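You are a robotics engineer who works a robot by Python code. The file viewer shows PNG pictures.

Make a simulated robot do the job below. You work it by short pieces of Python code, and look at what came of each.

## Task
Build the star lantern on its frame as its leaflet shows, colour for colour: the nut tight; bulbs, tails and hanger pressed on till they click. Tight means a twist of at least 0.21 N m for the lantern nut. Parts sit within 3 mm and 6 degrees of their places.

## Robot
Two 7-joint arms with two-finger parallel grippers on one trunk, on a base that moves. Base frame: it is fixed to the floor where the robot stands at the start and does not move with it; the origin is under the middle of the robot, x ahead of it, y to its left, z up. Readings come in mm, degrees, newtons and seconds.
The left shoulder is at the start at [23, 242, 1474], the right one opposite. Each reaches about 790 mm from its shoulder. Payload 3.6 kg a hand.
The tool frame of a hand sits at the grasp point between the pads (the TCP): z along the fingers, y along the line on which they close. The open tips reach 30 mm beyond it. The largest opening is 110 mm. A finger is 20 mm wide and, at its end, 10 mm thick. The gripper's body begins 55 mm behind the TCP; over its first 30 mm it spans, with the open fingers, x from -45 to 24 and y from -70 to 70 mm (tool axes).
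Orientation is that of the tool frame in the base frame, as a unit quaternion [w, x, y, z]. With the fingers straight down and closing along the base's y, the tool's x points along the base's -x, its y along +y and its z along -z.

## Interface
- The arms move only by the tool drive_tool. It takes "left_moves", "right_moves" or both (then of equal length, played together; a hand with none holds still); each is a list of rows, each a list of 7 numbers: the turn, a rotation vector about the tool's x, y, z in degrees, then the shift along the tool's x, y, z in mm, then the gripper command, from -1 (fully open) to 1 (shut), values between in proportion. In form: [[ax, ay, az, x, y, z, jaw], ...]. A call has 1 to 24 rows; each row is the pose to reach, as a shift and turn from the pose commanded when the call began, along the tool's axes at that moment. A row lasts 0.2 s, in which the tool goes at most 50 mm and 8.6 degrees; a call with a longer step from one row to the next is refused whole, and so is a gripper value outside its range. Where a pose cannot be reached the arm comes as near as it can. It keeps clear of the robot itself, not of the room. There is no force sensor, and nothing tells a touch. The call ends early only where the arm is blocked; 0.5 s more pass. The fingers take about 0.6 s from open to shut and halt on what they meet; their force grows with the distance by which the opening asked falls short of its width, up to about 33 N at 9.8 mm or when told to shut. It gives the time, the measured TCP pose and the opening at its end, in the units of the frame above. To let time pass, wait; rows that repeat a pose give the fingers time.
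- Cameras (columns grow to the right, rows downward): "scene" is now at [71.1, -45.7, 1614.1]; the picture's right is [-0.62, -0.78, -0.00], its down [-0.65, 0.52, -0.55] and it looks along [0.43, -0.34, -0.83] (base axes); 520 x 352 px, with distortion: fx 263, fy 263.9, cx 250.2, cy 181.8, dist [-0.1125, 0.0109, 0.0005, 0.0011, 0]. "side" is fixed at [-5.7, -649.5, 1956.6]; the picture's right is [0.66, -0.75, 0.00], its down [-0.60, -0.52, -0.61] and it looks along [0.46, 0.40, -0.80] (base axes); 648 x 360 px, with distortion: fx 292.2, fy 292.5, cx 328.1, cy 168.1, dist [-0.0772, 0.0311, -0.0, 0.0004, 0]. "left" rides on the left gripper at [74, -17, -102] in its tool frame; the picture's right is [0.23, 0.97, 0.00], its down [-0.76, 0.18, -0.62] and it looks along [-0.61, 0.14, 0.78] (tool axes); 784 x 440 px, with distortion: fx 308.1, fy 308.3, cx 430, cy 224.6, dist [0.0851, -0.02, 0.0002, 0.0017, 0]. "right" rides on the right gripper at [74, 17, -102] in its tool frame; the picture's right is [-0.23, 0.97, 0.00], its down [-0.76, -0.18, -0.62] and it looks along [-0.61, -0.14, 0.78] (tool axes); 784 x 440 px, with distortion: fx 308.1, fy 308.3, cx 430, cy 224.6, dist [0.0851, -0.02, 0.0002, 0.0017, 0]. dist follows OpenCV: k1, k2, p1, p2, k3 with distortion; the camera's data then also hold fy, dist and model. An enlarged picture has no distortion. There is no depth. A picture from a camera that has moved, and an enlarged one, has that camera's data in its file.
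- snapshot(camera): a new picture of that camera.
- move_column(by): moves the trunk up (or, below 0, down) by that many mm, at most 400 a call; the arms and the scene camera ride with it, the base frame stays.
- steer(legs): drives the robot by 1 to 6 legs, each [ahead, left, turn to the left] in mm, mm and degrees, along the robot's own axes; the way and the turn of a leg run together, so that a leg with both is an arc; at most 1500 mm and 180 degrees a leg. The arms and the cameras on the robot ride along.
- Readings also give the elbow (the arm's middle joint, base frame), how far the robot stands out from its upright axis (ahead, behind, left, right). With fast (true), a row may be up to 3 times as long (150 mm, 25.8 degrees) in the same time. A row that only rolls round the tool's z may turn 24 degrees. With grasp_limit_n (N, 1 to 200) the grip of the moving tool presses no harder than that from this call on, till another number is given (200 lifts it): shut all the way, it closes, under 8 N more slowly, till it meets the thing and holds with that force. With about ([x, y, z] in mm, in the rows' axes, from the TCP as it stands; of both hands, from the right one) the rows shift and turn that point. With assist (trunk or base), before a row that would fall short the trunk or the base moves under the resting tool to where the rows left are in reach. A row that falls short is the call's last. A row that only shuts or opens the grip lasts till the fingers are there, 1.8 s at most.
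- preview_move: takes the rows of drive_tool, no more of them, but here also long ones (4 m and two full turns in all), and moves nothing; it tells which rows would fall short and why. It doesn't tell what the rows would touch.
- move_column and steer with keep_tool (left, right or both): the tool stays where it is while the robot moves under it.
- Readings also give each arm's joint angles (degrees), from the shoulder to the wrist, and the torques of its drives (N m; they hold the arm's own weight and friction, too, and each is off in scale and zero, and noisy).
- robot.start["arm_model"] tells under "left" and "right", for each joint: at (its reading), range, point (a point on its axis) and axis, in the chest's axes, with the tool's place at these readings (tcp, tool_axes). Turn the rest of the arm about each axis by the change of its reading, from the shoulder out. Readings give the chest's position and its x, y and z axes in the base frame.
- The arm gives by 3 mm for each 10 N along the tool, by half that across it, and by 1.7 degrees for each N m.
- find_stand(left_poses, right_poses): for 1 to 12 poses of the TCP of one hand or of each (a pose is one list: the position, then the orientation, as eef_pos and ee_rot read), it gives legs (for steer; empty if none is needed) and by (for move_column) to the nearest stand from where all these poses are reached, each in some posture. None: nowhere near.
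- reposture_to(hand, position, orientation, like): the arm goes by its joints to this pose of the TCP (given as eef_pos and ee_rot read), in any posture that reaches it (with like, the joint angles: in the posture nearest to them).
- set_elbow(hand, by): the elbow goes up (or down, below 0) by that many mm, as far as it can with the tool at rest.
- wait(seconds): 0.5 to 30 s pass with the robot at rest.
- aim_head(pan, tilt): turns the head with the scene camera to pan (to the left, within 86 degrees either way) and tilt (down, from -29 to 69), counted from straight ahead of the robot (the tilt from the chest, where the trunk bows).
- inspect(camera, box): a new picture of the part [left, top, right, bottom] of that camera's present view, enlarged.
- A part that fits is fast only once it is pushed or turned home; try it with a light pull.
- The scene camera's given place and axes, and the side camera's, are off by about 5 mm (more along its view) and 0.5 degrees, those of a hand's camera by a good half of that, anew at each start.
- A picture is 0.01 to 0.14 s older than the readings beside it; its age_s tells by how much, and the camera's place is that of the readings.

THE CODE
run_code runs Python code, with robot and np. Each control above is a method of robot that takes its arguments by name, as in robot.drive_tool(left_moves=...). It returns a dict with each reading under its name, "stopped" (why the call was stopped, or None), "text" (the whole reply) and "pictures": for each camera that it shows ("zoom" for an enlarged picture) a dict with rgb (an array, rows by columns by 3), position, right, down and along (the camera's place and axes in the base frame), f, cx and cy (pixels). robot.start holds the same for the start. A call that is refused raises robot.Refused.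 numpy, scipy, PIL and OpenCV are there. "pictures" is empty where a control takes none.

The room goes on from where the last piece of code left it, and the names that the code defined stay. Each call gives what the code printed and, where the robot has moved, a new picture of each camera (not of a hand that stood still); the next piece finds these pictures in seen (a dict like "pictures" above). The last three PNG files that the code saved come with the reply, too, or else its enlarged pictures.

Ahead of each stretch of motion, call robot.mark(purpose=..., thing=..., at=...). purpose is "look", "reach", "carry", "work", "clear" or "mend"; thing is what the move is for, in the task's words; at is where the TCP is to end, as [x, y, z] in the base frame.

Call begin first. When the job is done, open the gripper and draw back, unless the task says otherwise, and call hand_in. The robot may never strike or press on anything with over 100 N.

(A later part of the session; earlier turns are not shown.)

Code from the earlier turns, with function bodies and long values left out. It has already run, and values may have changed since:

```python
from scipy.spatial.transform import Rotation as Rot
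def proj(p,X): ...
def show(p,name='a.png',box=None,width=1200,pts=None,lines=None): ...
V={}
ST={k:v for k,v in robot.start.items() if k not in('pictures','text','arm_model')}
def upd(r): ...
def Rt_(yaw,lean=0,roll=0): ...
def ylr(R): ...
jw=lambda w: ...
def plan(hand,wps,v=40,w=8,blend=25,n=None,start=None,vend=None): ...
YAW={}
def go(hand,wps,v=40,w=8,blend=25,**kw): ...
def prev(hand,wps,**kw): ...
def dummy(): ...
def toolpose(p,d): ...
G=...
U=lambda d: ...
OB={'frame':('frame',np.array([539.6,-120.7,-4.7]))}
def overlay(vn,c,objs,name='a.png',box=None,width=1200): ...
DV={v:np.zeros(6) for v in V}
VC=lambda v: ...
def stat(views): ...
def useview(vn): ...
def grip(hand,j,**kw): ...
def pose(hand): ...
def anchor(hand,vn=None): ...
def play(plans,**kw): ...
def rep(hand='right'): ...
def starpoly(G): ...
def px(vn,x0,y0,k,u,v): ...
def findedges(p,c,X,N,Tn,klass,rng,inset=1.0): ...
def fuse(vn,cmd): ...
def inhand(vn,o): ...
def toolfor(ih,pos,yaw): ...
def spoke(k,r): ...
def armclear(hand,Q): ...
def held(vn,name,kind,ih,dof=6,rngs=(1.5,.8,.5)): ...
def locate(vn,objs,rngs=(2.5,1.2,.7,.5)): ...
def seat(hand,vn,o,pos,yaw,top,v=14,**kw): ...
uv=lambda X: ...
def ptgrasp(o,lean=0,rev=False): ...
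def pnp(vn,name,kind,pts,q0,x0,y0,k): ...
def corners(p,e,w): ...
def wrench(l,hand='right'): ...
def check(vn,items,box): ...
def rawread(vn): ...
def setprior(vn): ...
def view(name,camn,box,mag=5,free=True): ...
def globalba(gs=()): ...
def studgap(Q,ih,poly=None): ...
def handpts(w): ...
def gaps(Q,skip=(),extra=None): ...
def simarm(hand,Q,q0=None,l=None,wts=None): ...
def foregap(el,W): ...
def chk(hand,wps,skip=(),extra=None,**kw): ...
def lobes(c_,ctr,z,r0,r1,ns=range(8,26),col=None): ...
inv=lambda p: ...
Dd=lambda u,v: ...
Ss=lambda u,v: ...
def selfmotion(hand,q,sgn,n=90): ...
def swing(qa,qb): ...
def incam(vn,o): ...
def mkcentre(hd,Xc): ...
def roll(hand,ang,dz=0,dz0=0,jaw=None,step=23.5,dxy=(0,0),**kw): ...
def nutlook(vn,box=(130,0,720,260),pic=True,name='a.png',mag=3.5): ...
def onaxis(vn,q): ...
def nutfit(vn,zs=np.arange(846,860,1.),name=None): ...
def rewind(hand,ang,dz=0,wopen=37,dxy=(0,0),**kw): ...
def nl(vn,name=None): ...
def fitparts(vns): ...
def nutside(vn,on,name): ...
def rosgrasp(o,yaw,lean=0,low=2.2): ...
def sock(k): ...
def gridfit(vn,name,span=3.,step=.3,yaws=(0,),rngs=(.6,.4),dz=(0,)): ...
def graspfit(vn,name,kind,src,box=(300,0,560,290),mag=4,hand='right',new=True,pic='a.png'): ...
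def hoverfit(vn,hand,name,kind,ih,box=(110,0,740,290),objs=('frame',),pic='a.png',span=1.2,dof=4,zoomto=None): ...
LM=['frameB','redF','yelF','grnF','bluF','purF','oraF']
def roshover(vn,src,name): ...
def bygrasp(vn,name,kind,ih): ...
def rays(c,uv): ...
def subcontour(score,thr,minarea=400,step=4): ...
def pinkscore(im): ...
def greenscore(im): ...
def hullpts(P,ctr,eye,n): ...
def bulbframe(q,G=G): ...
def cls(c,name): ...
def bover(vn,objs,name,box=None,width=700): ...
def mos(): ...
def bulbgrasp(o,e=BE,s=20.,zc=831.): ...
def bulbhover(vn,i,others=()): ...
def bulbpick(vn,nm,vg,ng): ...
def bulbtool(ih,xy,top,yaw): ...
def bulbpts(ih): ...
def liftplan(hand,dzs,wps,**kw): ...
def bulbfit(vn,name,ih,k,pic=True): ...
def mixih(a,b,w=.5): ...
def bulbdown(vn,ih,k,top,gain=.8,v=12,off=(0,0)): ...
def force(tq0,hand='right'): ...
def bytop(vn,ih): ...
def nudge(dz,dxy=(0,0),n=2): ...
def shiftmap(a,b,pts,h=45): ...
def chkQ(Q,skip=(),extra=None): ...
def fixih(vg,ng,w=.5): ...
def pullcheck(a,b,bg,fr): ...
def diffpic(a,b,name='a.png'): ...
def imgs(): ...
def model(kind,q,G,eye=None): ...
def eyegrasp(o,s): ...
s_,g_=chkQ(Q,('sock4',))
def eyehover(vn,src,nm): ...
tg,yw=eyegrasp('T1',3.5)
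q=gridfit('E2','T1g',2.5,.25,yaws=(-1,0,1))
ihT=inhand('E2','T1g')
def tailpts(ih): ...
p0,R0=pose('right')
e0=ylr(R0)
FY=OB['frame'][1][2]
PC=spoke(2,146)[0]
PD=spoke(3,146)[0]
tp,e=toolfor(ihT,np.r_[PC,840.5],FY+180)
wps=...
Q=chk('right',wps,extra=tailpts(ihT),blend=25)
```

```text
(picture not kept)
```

```python
wps=[(p0+[-6,8,32],e0,None),((450,-330,900),e0,None),((407,-190,905),e,None),((410,-65,903),e,None),(tp+[0,0,22],e,None),(tp,e,None)]
robot.mark(purpose='carry',thing='tail onto peg',at=[float(x) for x in tp-[0,0,14.5]])
go('right',wps,blend=25);rep('right')
def eyefit(vn,name,kind,ih,peg,pic=True):
    view(vn,'right',[60,0,784,330],3);locate(vn,LM)
    view(vn+'z','right',[330,0 if kind=='tail' else 100,520,230 if kind=='tail' else 290],6);DV[vn+'z'][:]=DV[vn]
    t,R=toolpose(V[vn],DV[vn]);b=t+R@ih[0];eb=Rot.from_matrix(R@ih[1]).as_euler('ZYX',degrees=True)
    q=held(vn+'z',name,kind,ih,dof=6,rngs=(1.,.6,.4)).copy();i2=inhand(vn+'z',name)
    print('by grasp',b,eb,'off',b[:2]-peg);print('fit',q,'in hand',i2[0]);stat([vn+'z'])
    if pic:
        overlay(vn,VC(vn),LM,'b.png',width=1100);overlay(vn+'z',VC(vn+'z'),[name],'a.png',width=600)
    return i2
i2=eyefit('E3','T1a','tail',ihT,PC)
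```

```text
right t 290.1 pos [428.7 -25.2 863.5] ylr [-4.7   0.   -0.11] dev [0.81 0.3  1.01] w 16.9 q [42.2, 6.9, -72.6, 103.0, 87.5, -133.4, 134.1] tq [10.15, -3.7, 5.08, 4.51, -0.02, 0.14, 0.0] elb [362.9, -302.9, 1000.9] chest z 1246.0
E3 [ 0.25 -0.35  0.7  -0.06  0.03 -0.03] {'frameB': (57, 0.15), 'bluF': (51, 0.04)}
by grasp [431.76 -25.55 841.66] [175.16   0.05   0.08] off [0.96 0.26]
fit [430.24 -24.93 175.6  842.31   0.73  -0.11] in hand [-1.37  0.44 21.33]
E3z [ 0.25 -0.35  0.7  -0.06  0.03 -0.03] {'T1a': (90, 0.1)}
at 290 s; pictures: scene, right, side, b.png, a.png
```

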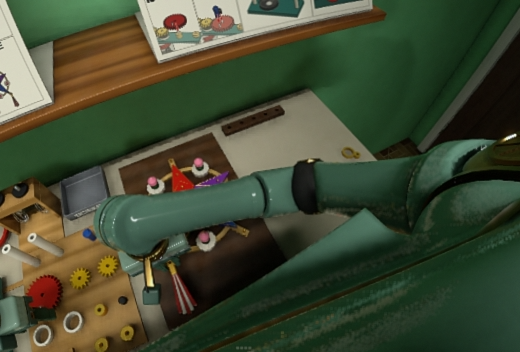

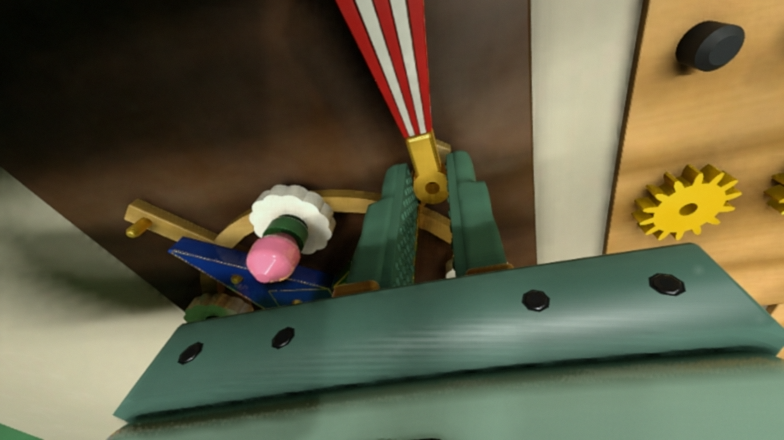

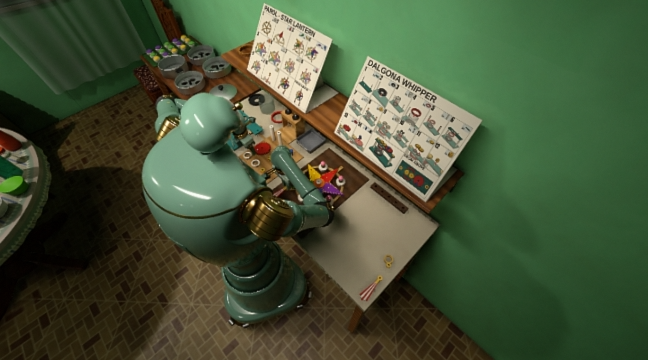

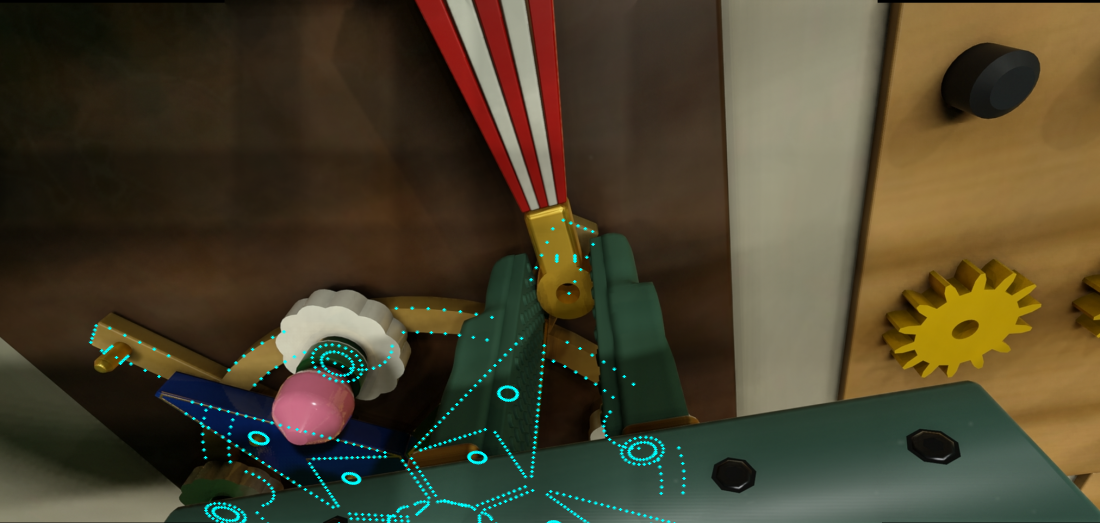

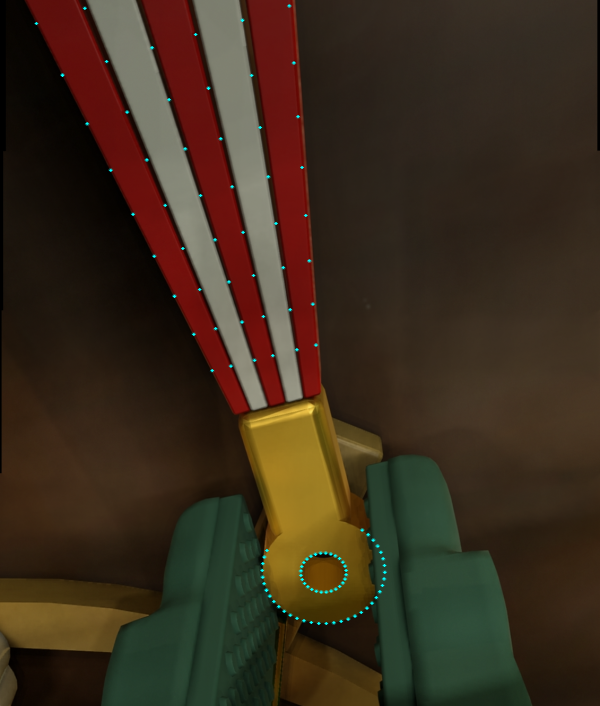

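```python
_inhand=inhand
def inhand(vn,o):
    k_,q=OB[o]
    if k_ in('tail','hang') and len(q)==3:
        OB['_t']=(k_,np.r_[q,G['zt']]);return _inhand(vn,'_t')
    return _inhand(vn,o)
ihT=inhand('E2','T1g');print(ihT[0],bytop('E3',ihT),PC)
view('E3y','right',[300,120,480,260],6);DV['E3y'][:]=DV['E3']
c=VC('E3y');f=OB['frame'][1];u=U(f[2]+144);v=U(f[2]+234);cc=f[:2]
L=[]
for z in (G['zf'],):
    L.append(proj(c,np.array([np.r_[cc+r*u+s*v,z] for r,s in((113,7),(156,7),(156,-7),(113,-7))])))
for r in (G['Ro'],G['Ri']): L.append(proj(c,np.array([np.r_[cc+r*U(f[2]+144+a),G['zf']] for a in np.arange(-30,31,2)])))
g=np.clip((V['E3y']['rgb']/255.)**.6*290,0,255).astype(np.uint8)
show(g,'a.png',width=1100,lines=L)
```

```text
[-2.93 -0.05 23.79] [431.76 -25.55 839.85] [430.8  -25.81]
at 290 s; pictures: a.png
```

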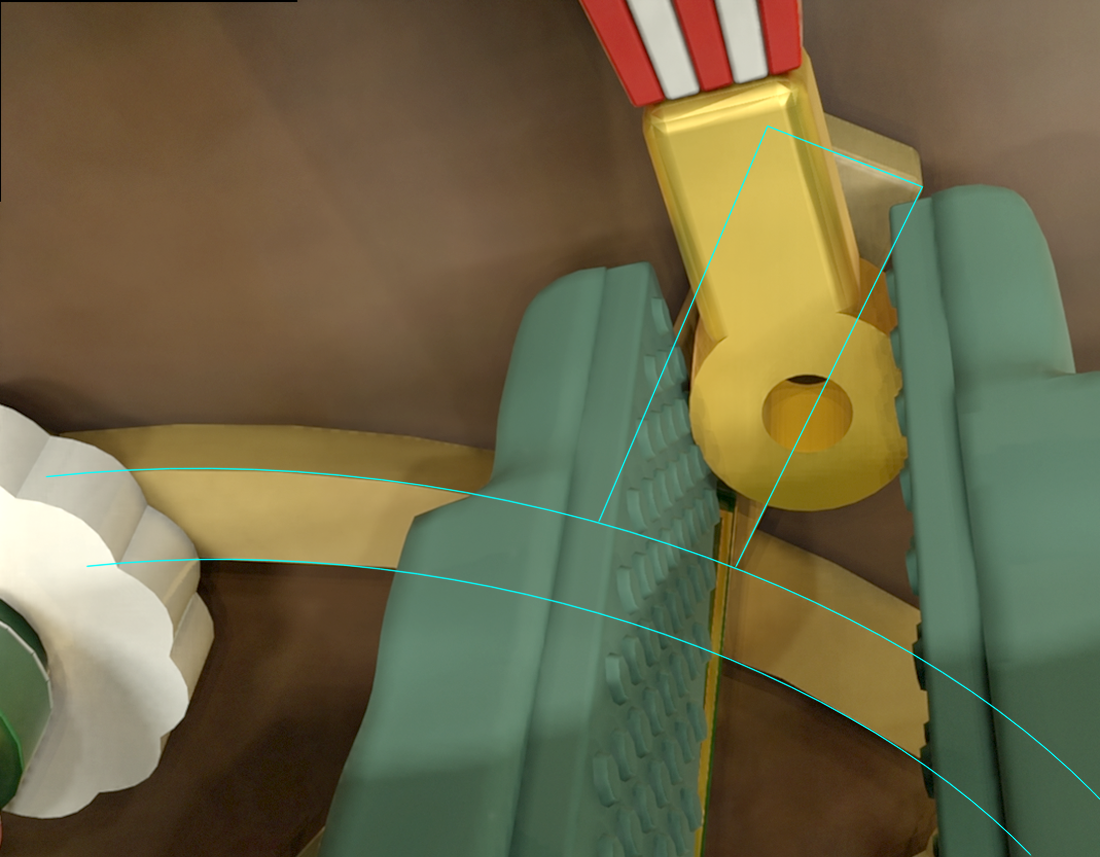

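```python
def eyedown(vn,ih,peg,yaw,top,gain=.8,v=10,off=(0,0)):
    anchor('right',vn);p0,R0=pose('right');e0=ylr(R0);e0[0]+=360*round((YAW['right']-e0[0])/360)
    t0=p0+R0@ih[0];eb=Rot.from_matrix(R0@ih[1]).as_euler('ZYX',degrees=True);dy=(yaw-eb[0]+180)%360-180
    e=e0+[dy if abs(dy)>.3 else 0,0,0];tg=np.r_[t0[:2]+(peg-t0[:2])*gain+off,top];tp=tg-Rt_(*e)@ih[0];print('top',t0,'dyaw',round(dy,2),'shift',tp-p0)
    go('right',[(np.r_[tp[:2],p0[2]-1.5],e,None),(tp,e,None)],v=v,blend=1);rep('right');print('wrench',wrench(ST,'right')[0])
TQ0=np.array(ST['right_joint torques']);print(wrench(ST,'right')[0])
eyedown('E3',ihT,PC,FY+180,832.5);print('force',force(TQ0))
i3=eyefit('E4','T1b','tail',ihT,PC)
```

```text
[-0.27 -0.05  0.  ]
top [431.76 -25.55 839.85] dyaw -0.02 shift [-0.77 -0.2  -7.35]
right t 291.0 pos [427.4 -24.7 854. ] ylr [-4.7  -0.11 -0.12] dev [-0.66  0.72 -2.29] w 16.9 q [41.3, 6.9, -72.5, 102.1, 85.3, -131.8, 132.0] tq [10.42, -3.72, 5.02, 4.42, -0.11, 0.03, 0.01] elb [355.8, -301.8, 997.4] chest z 1246.0
wrench [-0.15 -0.13  0.01]
force [ 0.37 -0.35  0.12]
E4 [ 0.31 -0.32  1.13 -0.09  0.01 -0.04] {'frameB': (46, 0.15), 'bluF': (37, 0.09)}
by grasp [431.68 -25.7  831.54] [175.13  -0.01   0.13] off [0.88 0.1 ]
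fit [430.02 -25.01 175.55 834.22   0.66   0.13] in hand [-1.21  0.49 21.11]
E4z [ 0.31 -0.32  1.13 -0.09  0.01 -0.04] {'T1b': (91, 0.11)}
at 291 s; pictures: scene, right, side, b.png, a.png
```

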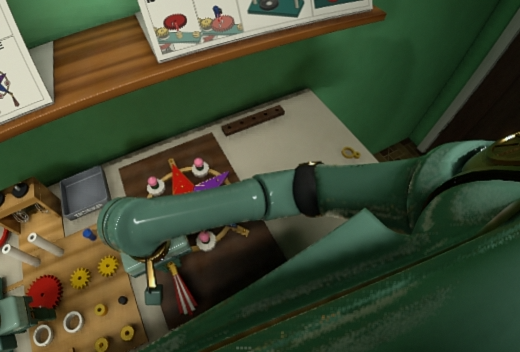

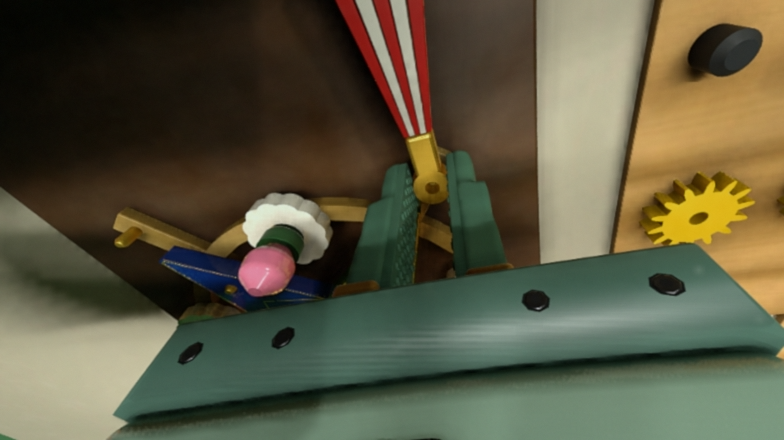

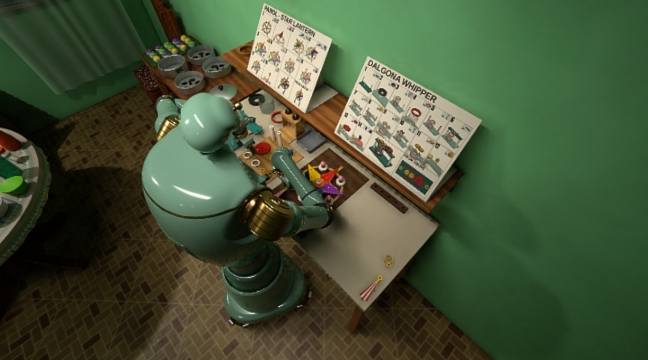

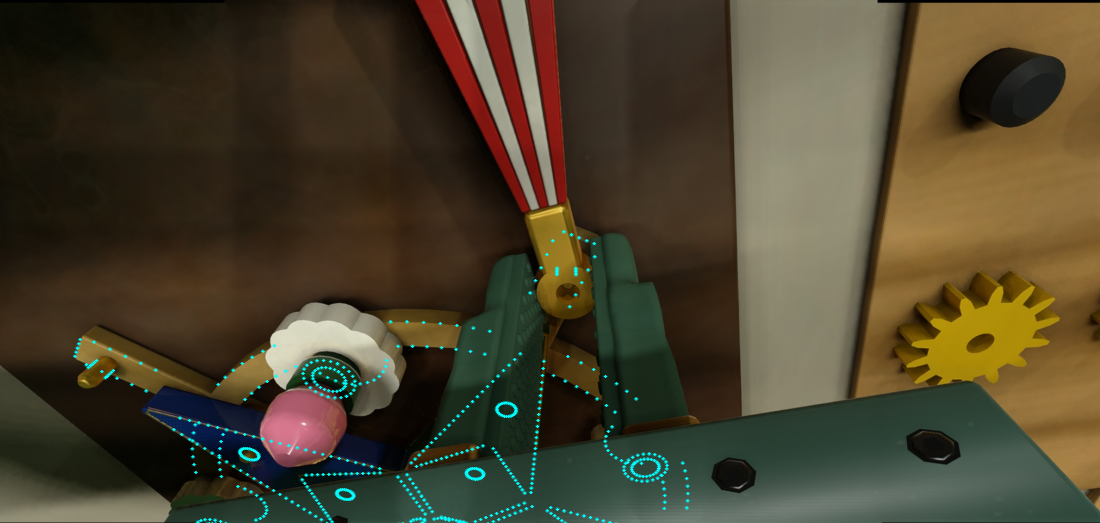

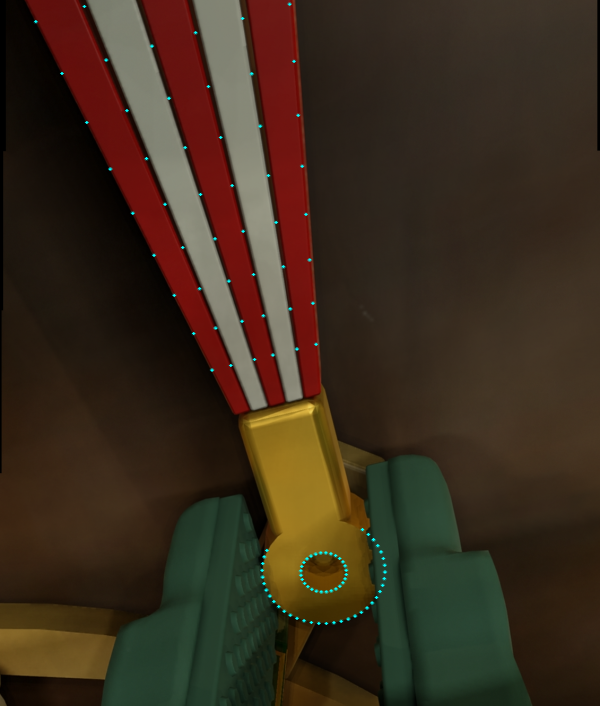

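```python
TQ1=np.array(ST['right_joint torques'])
robot.mark(purpose='work',thing='press tail till it clicks',at=[427.5,-25.4,849])
eyedown('E4',ihT,PC,FY+180,820.5,gain=.3);print('force',force(TQ1))
i4=eyefit('E5','T1c','tail',ihT,PC)
```

```text
top [431.68 -25.7  831.54] dyaw 0.01 shift [ -0.26  -0.03 -11.04]
right t 292.0 pos [428.  -24.9 850.2] ylr [-4.7   0.   -0.11] dev [-0.51  0.47  5.91] w 16.9 q [40.6, 6.8, -72.7, 101.1, 83.6, -130.5, 130.5] tq [6.79, -2.52, 2.25, 0.96, -0.33, 0.41, -0.05] elb [352.6, -301.4, 996.4] chest z 1248.2
wrench [-1.07 -0.48 -0.05]
force [  1.95   4.29 -16.9 ]
E5 [ 0.12 -0.23  0.1  -0.04  0.02  0.01] {'frameB': (49, 0.13), 'bluF': (23, 0.09)}
by grasp [430.92 -25.41 825.74] [175.16   0.04   0.09] off [0.12 0.4 ]
fit [430.05 -25.1  175.54 827.05   1.12   0.47] in hand [-2.04  0.19 22.48]
E5z [ 0.12 -0.23  0.1  -0.04  0.02  0.01] {'T1c': (89, 0.14)}
at 292 s; pictures: scene, right, side, b.png, a.png
```

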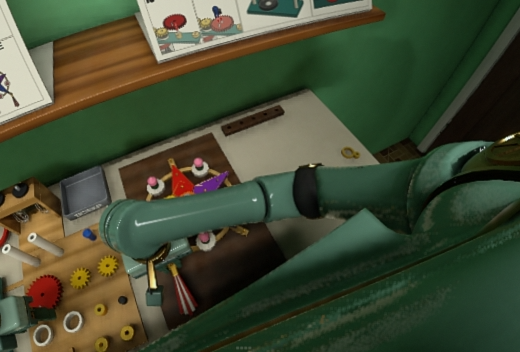

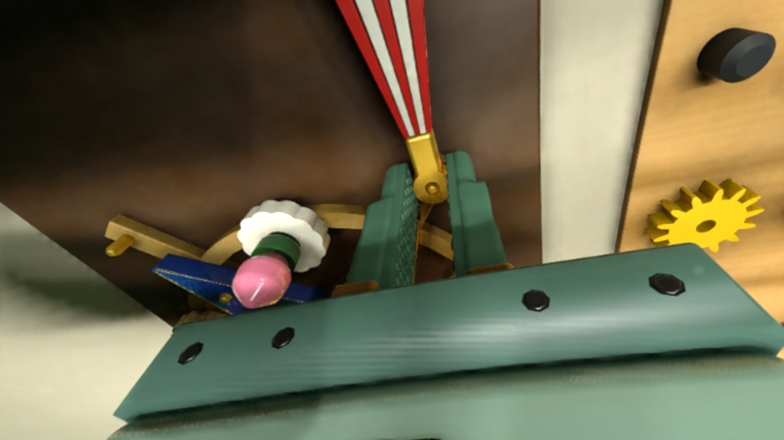

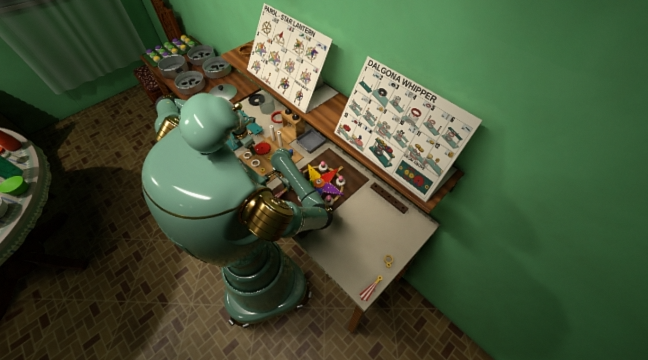

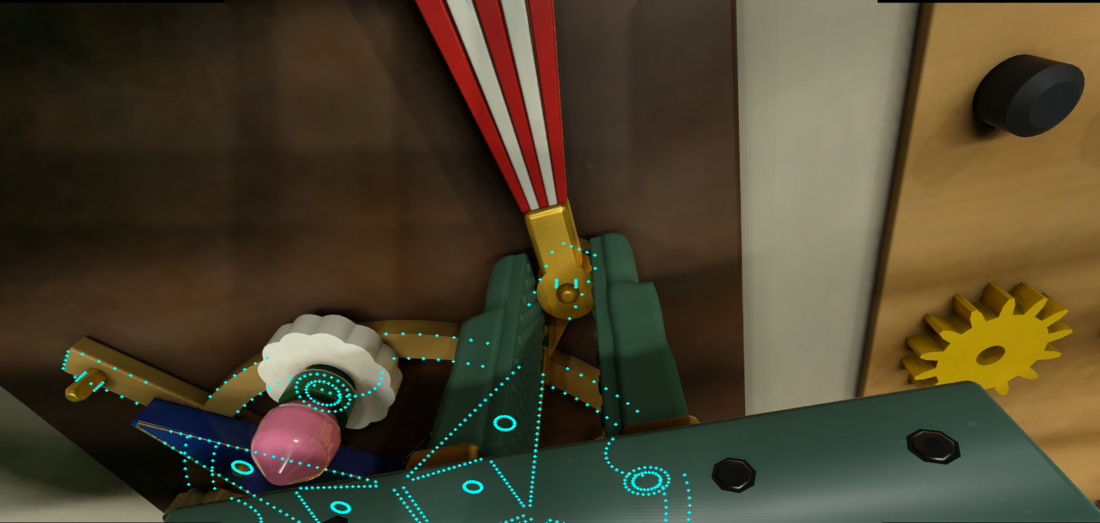

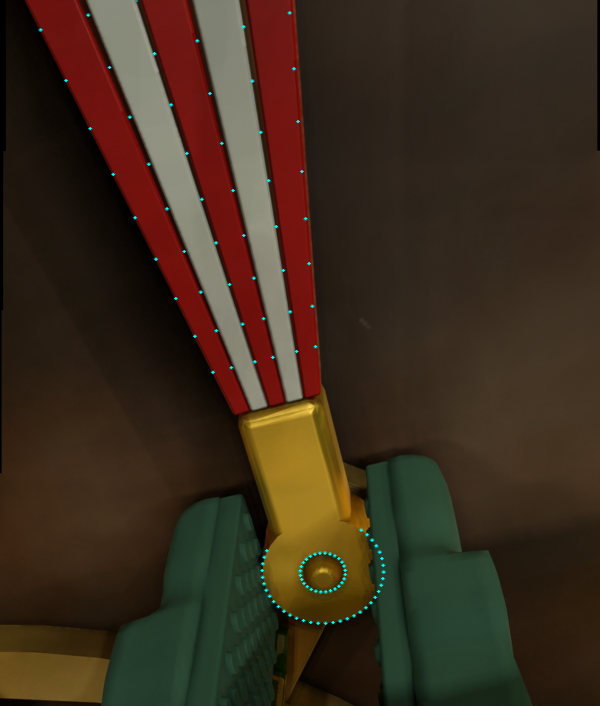

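```python
robot.mark(purpose='work',thing='light pull on tail',at=[427.7,-25.5,852])
nudge(7.7,dxy=(0,-.35));rep('right');print('force',force(TQ1),wrench(ST,'right')[0])
i5=eyefit('E6','T1d','tail',ihT,PC,pic=False);diffpic('E5','E6')
pullcheck('E5','E6',[(706,226),(735,55)],[(120,245),(283,215),(430,188)])
```

```text
right t 292.7 pos [427.6 -27.1 851. ] ylr [-4.7  -0.11 -0.  ] dev [-0.91 -1.38 -0.99] w 16.9 q [40.8, 7.0, -72.6, 101.6, 84.0, -130.6, 130.9] tq [11.25, -4.35, 5.34, 4.43, 0.06, -0.12, 0.06] elb [357.9, -300.6, 994.1] chest z 1247.8
force [-0.88 -1.44  2.98] [0.33 0.11 0.06]
E6 [ 0.53  0.32 -0.81  0.03  0.02  0.07] {'frameB': (41, 0.15), 'bluF': (22, 0.07)}
by grasp [431.05 -26.38 825.81] [175.23  -0.1   -0.07] off [ 0.25 -0.58]
fit [430.44 -26.18 175.55 826.68   1.     0.57] in hand [-2.31  0.1  22.92]
E6z [ 0.53  0.32 -0.81  0.03  0.02  0.07] {'T1d': (90, 0.15)}
room [[-3.700000047683716, -4.099999904632568], [-6.800000190734863, -4.099999904632568]]
lantern [[0.4000000059604645, -0.5], [0.4000000059604645, -0.4000000059604645], [-0.0, 0.0]]
at 293 s; pictures: scene, side, a.png
```

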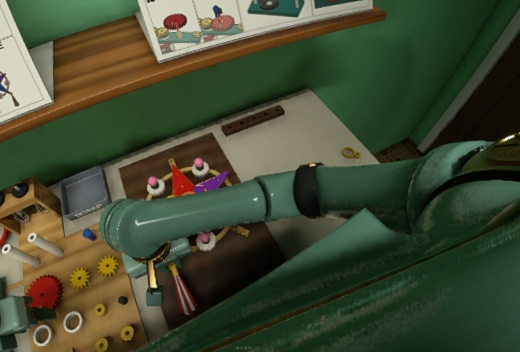

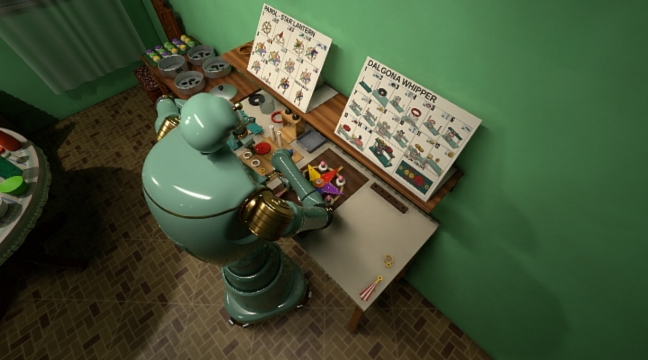

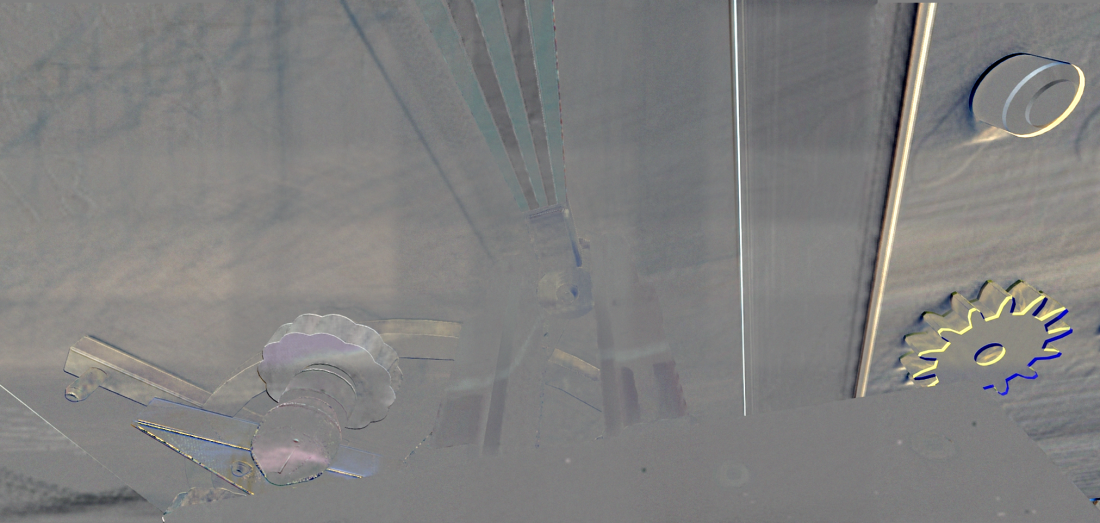

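```python
robot.mark(purpose='clear',thing='tail',at=[420,-35,895])
nudge(-2.3,n=1);grip('right',jw(30))
anchor('right');p0,R0=pose('right');tg,yw=eyegrasp('T2',3.5)
wps=[(p0+[-6,-4,42],(-4.7,0,0),None),((398,-120,898),(-4.5,0,0),None),((392,-300,885),(-4,0,0),jw(34)),(tg+[0,0,36],(yw,0,0),None),(tg+[0,0,18],(yw,0,0),None)]
Q=liftplan('right',(8,22),wps,blend=20);s_,g_=chkQ(Q);print(prev('right',wps))
assert s_>8 and g_>5
robot.mark(purpose='reach',thing='tail',at=[float(x) for x in tg])
play({'right':Q});rep('right')
view('E7','right',[250,0,620,240],4);locate('E7',['T2']);overlay('E7',VC('E7'),['T2'],'a.png',width=800)
view('St2','scene',[125,145,260,325],6);show(V['St2'],'b.png',width=750)
```

```text
rows 19 shelf 118.9 {'bulbS2': 13.0} end q [  5.  97. -49. 105.  96. -47.  30.] low elbow 998 margin [71. 30. 73.  9. 66. 26. 29.]
every row is in reach
right t 298.0 pos [ 374.7 -588.2  848.3] ylr [-2.75 -0.    0.11] dev [ 1.59 -3.45 -1.9 ] w 33.8 q [2.9, 96.7, -46.8, 103.9, 96.3, -47.0, 28.9] tq [4.43, 13.07, 5.54, -0.78, -0.04, 0.04, 0.03] elb [190.3, -602.1, 1261.4] chest z 1247.6
E7 [ 0.47  0.88 -0.69  0.02 -0.01 -0.04] {'T2': (110, 0.07)}
at 298 s; pictures: scene, right, side, a.png, b.png
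```

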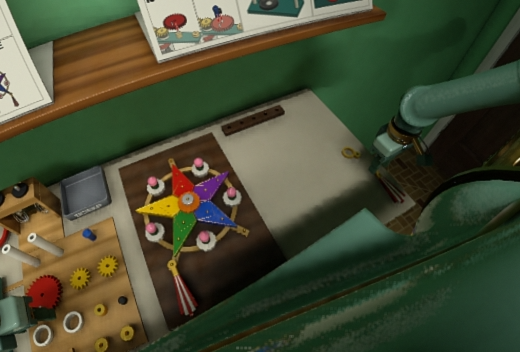

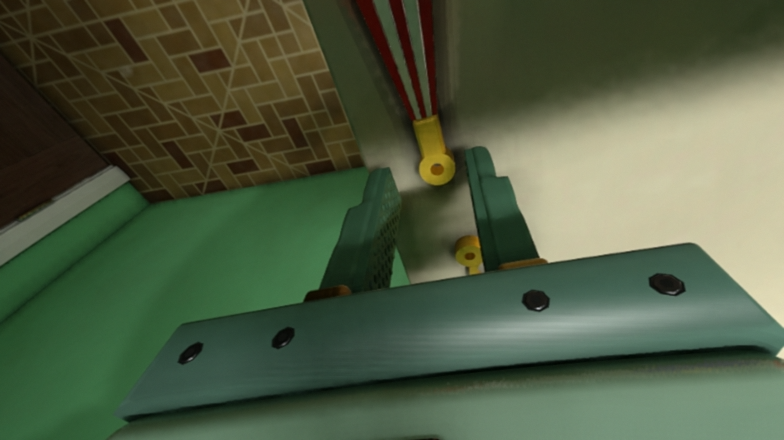

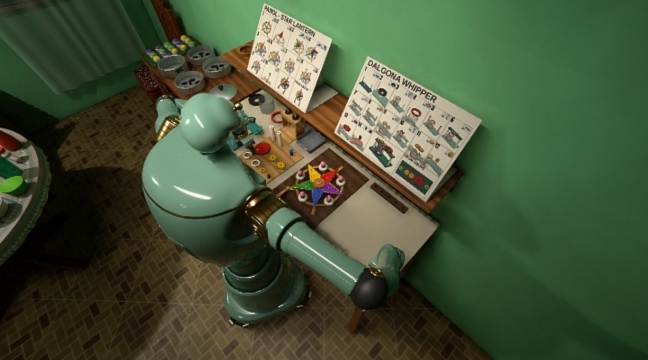

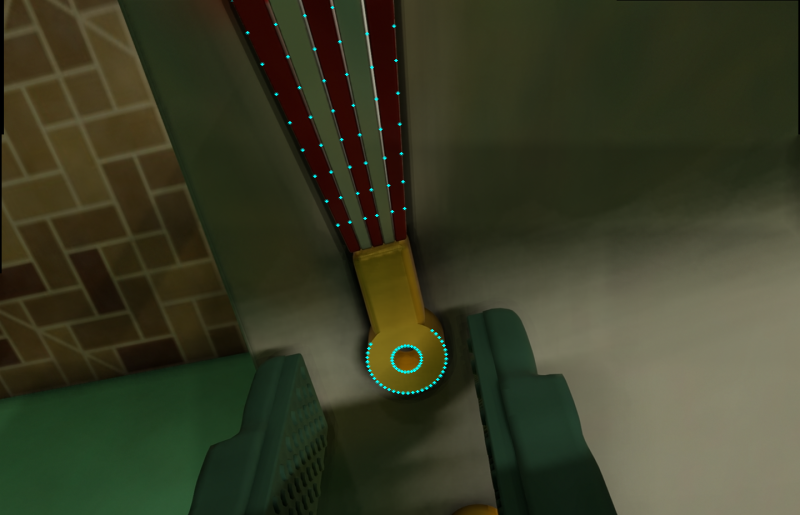

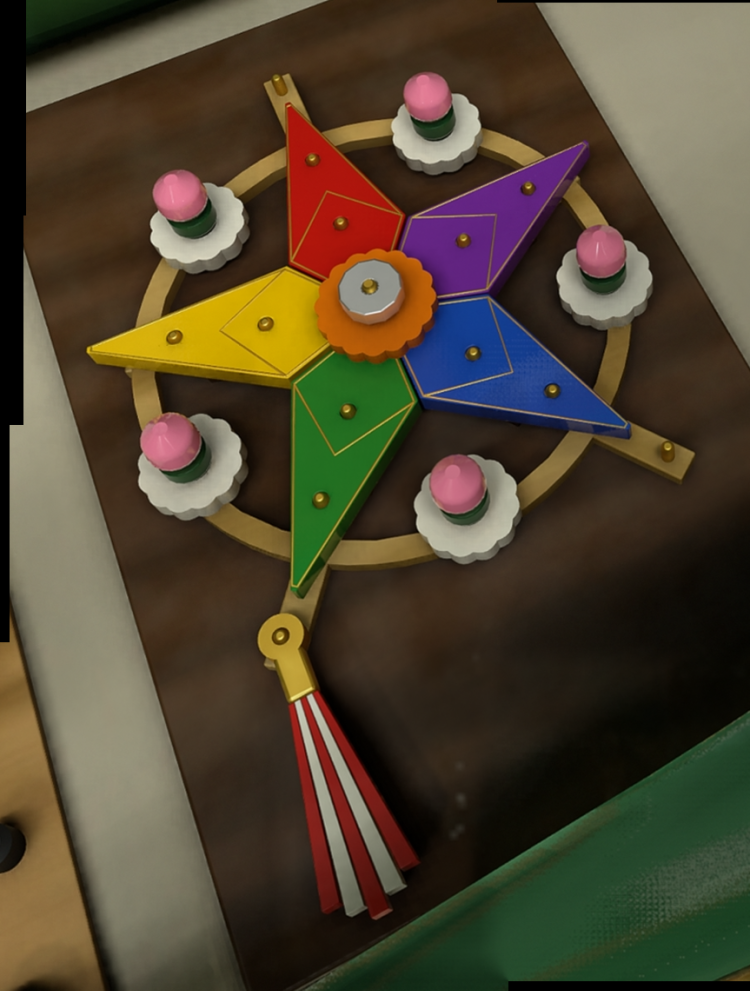

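```python
anchor('right','E7');p0,R0=pose('right');tg,yw=eyegrasp('T2',3.5);print(p0,tg)
tg[:2]=p0[:2]+(tg[:2]-p0[:2])*.85
go('right',[(np.r_[tg[:2],p0[2]-5],(yw,0,0),None),(tg,(yw,0,0),None)],v=16,blend=3)
grip('right',1,grasp_limit_n=30);rep('right')
view('E8','right',[330,0,520,220],6)
OB['T2g']=('tail',OB['T2'][1].copy());q=gridfit('E8','T2g',2.5,.25,yaws=(-1,0,1));ihT1=ihT;ihT=inhand('E8','T2g');print(q,'in hand',ihT[0]);stat(['E8']);overlay('E8',VC('E8'),['T2g'],'a.png',width=600)
anchor('right','E8');p0,R0=pose('right');e0=ylr(R0);print(p0)
tp,e=toolfor(ihT,np.r_[PD,840.],FY+180);print(tp,e,PD)
wps=[(p0+[0,10,30],e0,None),((400,-330,880),e,None),(tp+[0,0,18],e,None),(tp,e,None)]
Q=chk('right',wps,extra=tailpts(ihT),blend=20)
```

```text
[ 375.4  -587.89  847.37] [ 373.11 -584.75  832.2 ]
right t 299.8 pos [ 372.9 -582.5  835. ] ylr [-2.86 -0.    0.11] dev [-0.56  2.72  2.8 ] w 16.8 q [2.4, 94.2, -46.7, 103.2, 93.2, -47.2, 30.8] tq [4.61, 13.7, 5.46, -0.49, 0.05, -0.01, 0.02] elb [187.3, -605.1, 1246.0] chest z 1247.6
[ 376.92 -582.74  178.04] in hand [-3.56  0.   23.81]
E8 [0. 0. 0. 0. 0. 0.] {'T2g': (91, 0.09)}
[ 373.39 -582.59  834.01]
[ 412.76 -196.5   863.81] [-5.65 -0.07  0.06] [ 416.28 -196.82]
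rows 13 every row is in reach | shelf 117.3 {} | end q [  31.   37.  -60.  126.   87. -128.  121.] elbow [ 295. -458. 1013.] low elbow 1013 limit margin [69. 48. 86. 11. 70. 34. 48.]
at 300 s; pictures: scene, right, side, a.png
```

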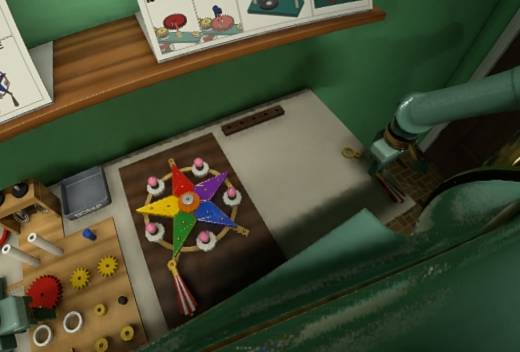

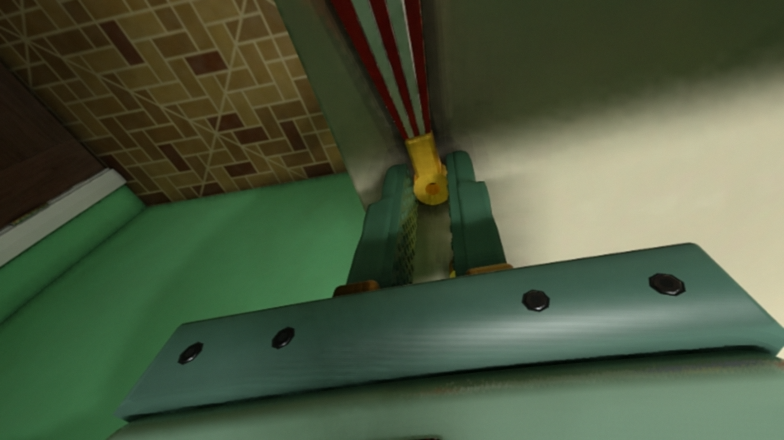

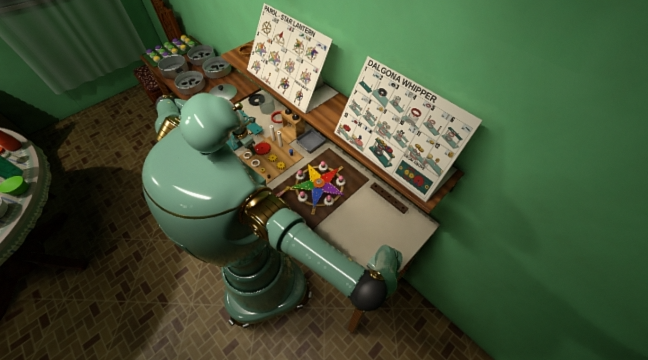

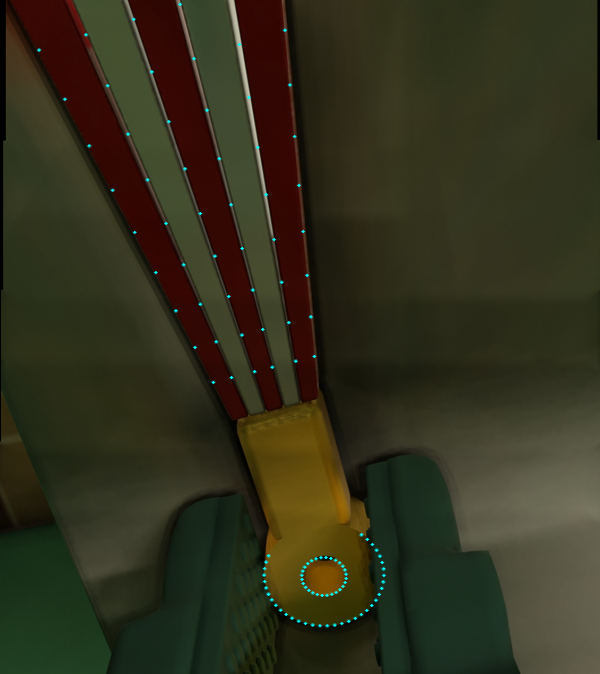

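```python
robot.mark(purpose='carry',thing='tail onto peg',at=[float(x) for x in tp-[0,0,14]])
play({'right':Q});rep('right')
i2=eyefit('E9','T2a','tail',ihT,PD)
```

```text
right t 302.9 pos [ 413.2 -197.9  863. ] ylr [-5.39 -0.12  0.11] dev [ 0.44 -1.4  -0.81] w 16.8 q [31.1, 36.7, -60.1, 125.6, 87.1, -128.3, 120.6] tq [8.19, 2.41, 5.1, 3.99, -0.05, 0.12, 0.01] elb [294.4, -457.0, 1015.6] chest z 1248.2
E9 [ 0.17  0.33  0.17  0.13  0.03 -0.15] {'frameB': (39, 0.11), 'grnF': (62, 0.09), 'bluF': (22, 0.07)}
by grasp [ 417.63 -197.54  839.59] [175.28  -0.05  -0.1 ] off [ 1.36 -0.72]
fit [ 415.37 -196.72  175.16  842.95   -0.94    0.24] in hand [-1.22  0.61 20.45]
E9z [ 0.17  0.33  0.17  0.13  0.03 -0.15] {'T2a': (85, 0.07)}
at 303 s; pictures: scene, right, side, b.png, a.png
```

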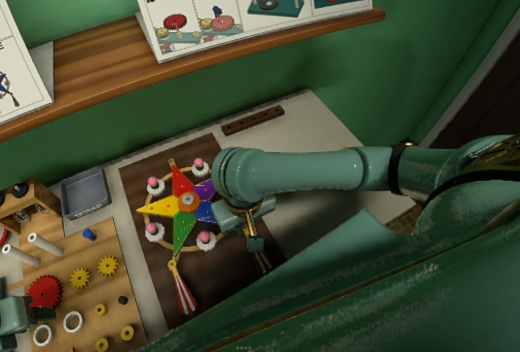

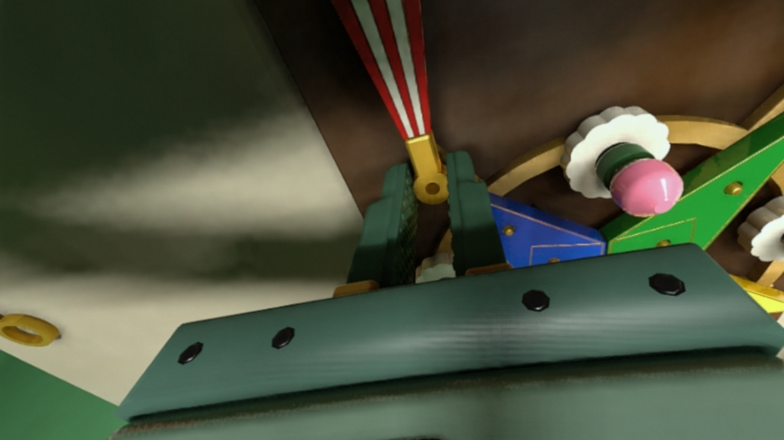

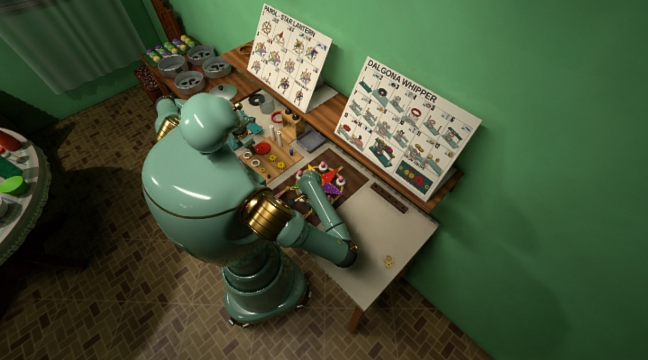

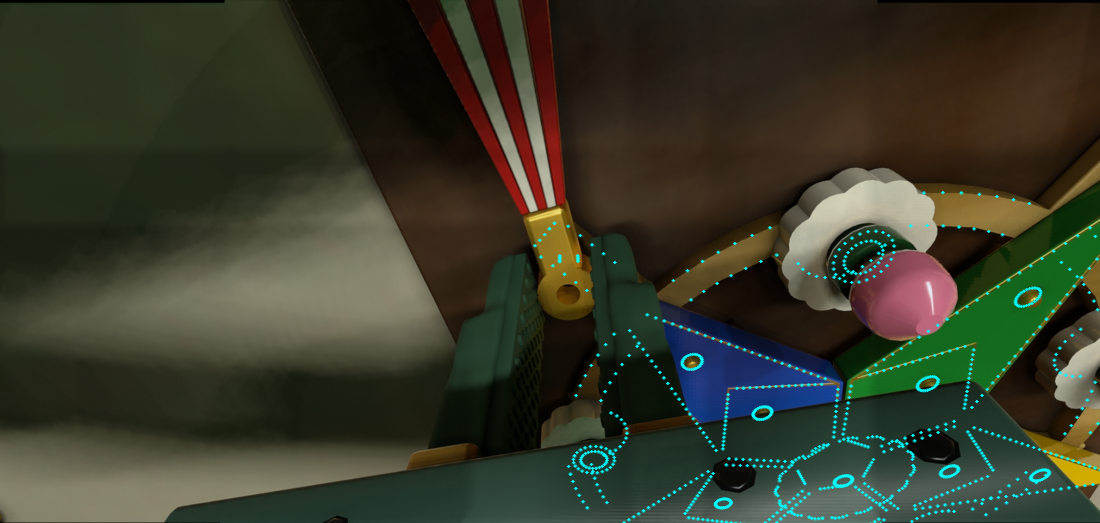

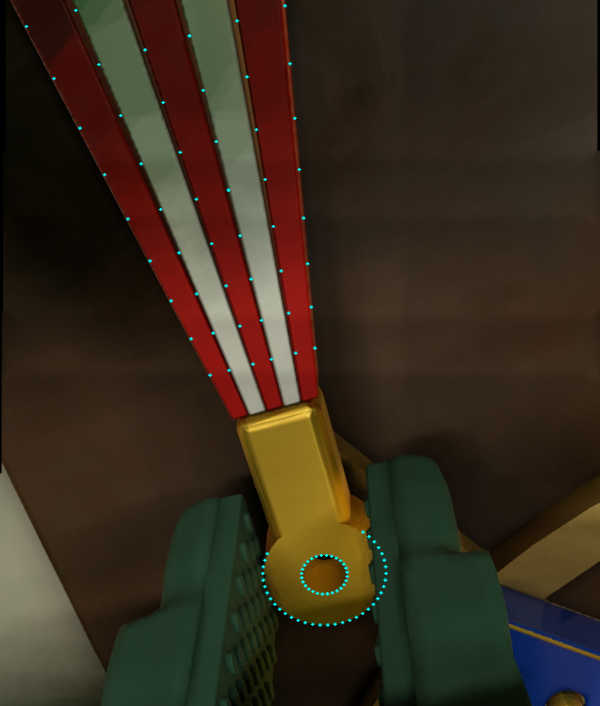

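```python
ihT=(np.array([-3.25,0.07,23.3]),ihT[1])
TQ0=np.array(ST['right_joint torques']);print(wrench(ST,'right')[0])
eyedown('E9',ihT,PD,FY+180,832.5,gain=.8);print('force',force(TQ0))
i3=eyefit('E10','T2b','tail',ihT,PD)
```

```text
[-0.22 -0.11  0.01]
top [ 417.33 -197.45  840.09] dyaw -0.14 shift [-0.84  0.5  -7.59]
right t 303.8 pos [ 412.9 -195.5  855.6] ylr [-5.5  -0.12  0.11] dev [-0.39  1.27 -0.21] w 16.8 q [30.1, 36.3, -60.2, 124.6, 85.0, -127.0, 119.3] tq [8.32, 1.34, 4.87, 4.17, -0.01, 0.05, -0.01] elb [290.5, -454.6, 1009.1] chest z 1248.1
wrench [-0.1  -0.04 -0.01]
force [-0.18  0.04  0.65]
E10 [ 0.21  0.02 -0.03  0.04  0.02 -0.08] {'frameB': (28, 0.11), 'grnF': (38, 0.1), 'bluF': (10, 0.04)}
by grasp [ 416.29 -196.36  832.31] [175.21  -0.1   -0.02] off [0.01 0.46]
fit [ 414.13 -195.55  175.05  835.53   -1.26    0.31] in hand [-1.01  0.67 20.09]
E10z [ 0.21  0.02 -0.03  0.04  0.02 -0.08] {'T2b': (86, 0.07)}
at 304 s; pictures: scene, right, side, b.png, a.png
```

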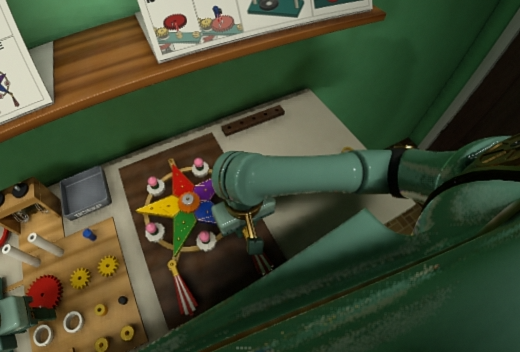

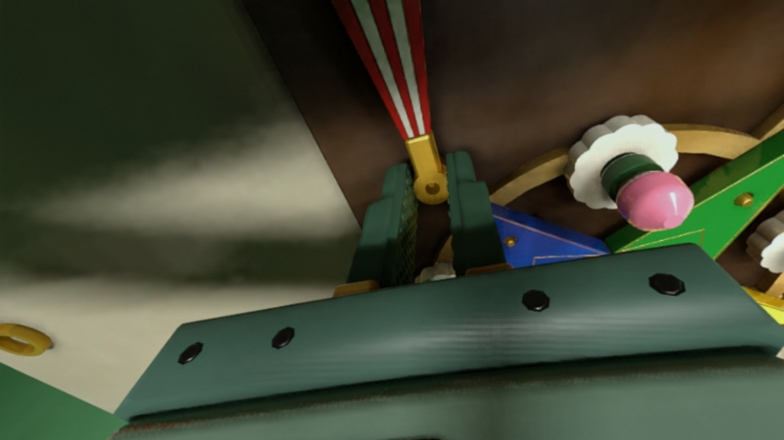

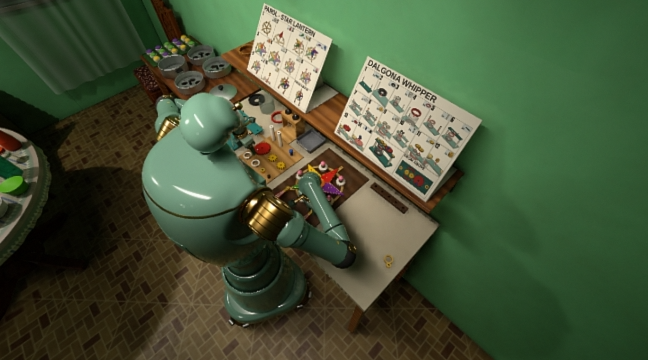

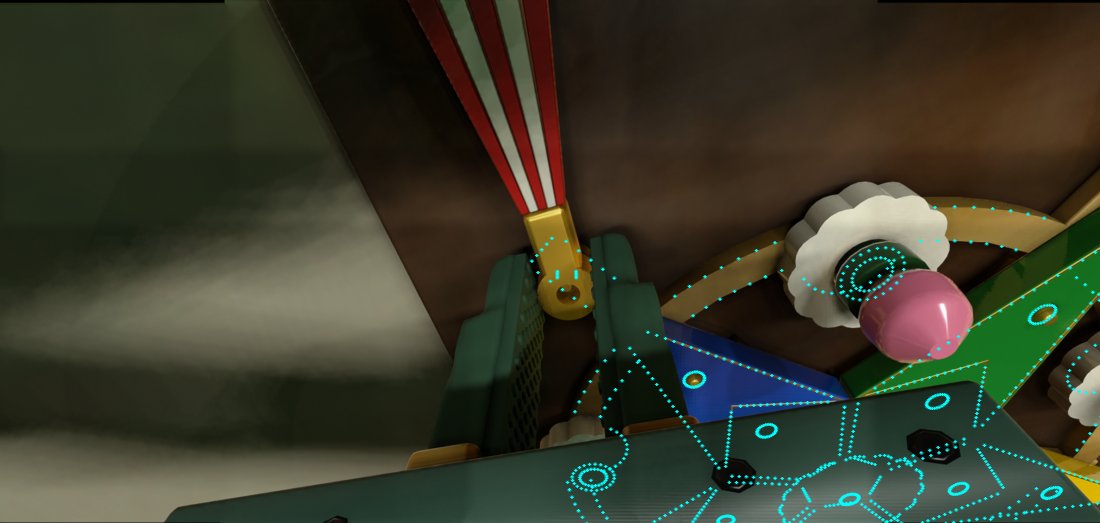

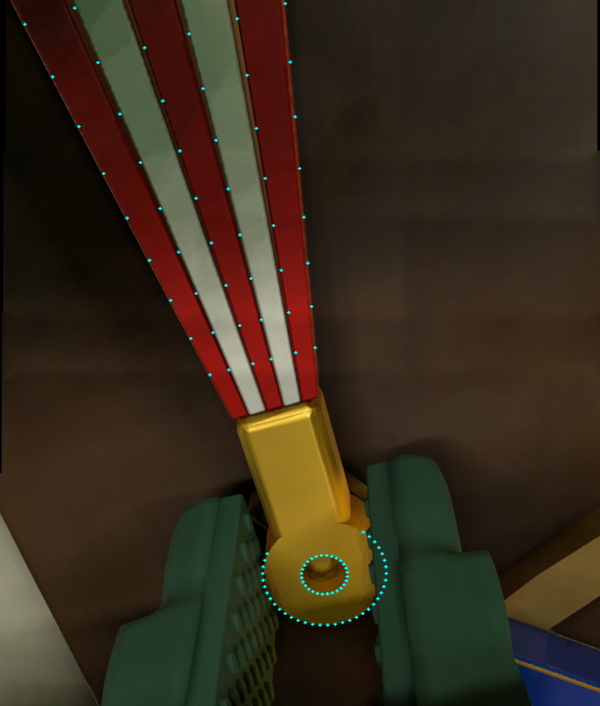

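```python
TQ1=np.array(ST['right_joint torques'])
robot.mark(purpose='work',thing='press tail till it clicks',at=[413,-196.5,849])
eyedown('E10',ihT,PD,FY+180,821.,gain=.6);print('force',force(TQ1))
i4=eyefit('E11','T2c','tail',ihT,PD)
```

```text
top [ 416.29 -196.36  832.31] dyaw -0.06 shift [ -0.01  -0.28 -11.31]
right t 304.8 pos [ 412.5 -196.7  850.4] ylr [-5.39  0.11  0.01] dev [-0.61 -0.27  6.09] w 16.8 q [29.3, 36.2, -60.1, 123.8, 83.2, -125.7, 117.6] tq [4.87, 2.57, 2.64, 0.73, -0.35, 0.42, -0.03] elb [288.6, -459.8, 1008.4] chest z 1248.8
wrench [-0.91 -0.65 -0.03]
force [  2.79   2.83 -17.67]
E11 [ 0.1  -0.51  0.49  0.04 -0.   -0.01] {'frameB': (30, 0.15), 'grnF': (24, 0.09)}
by grasp [ 415.96 -197.63  827.03] [175.42   0.17  -0.02] off [-0.32 -0.8 ]
fit [ 413.67 -196.8   175.26  830.39   -0.97    0.48] in hand [-0.9   0.68 19.94]
E11z [ 0.1  -0.51  0.49  0.04 -0.   -0.01] {'T2c': (88, 0.06)}
at 305 s; pictures: scene, right, side, b.png, a.png
```

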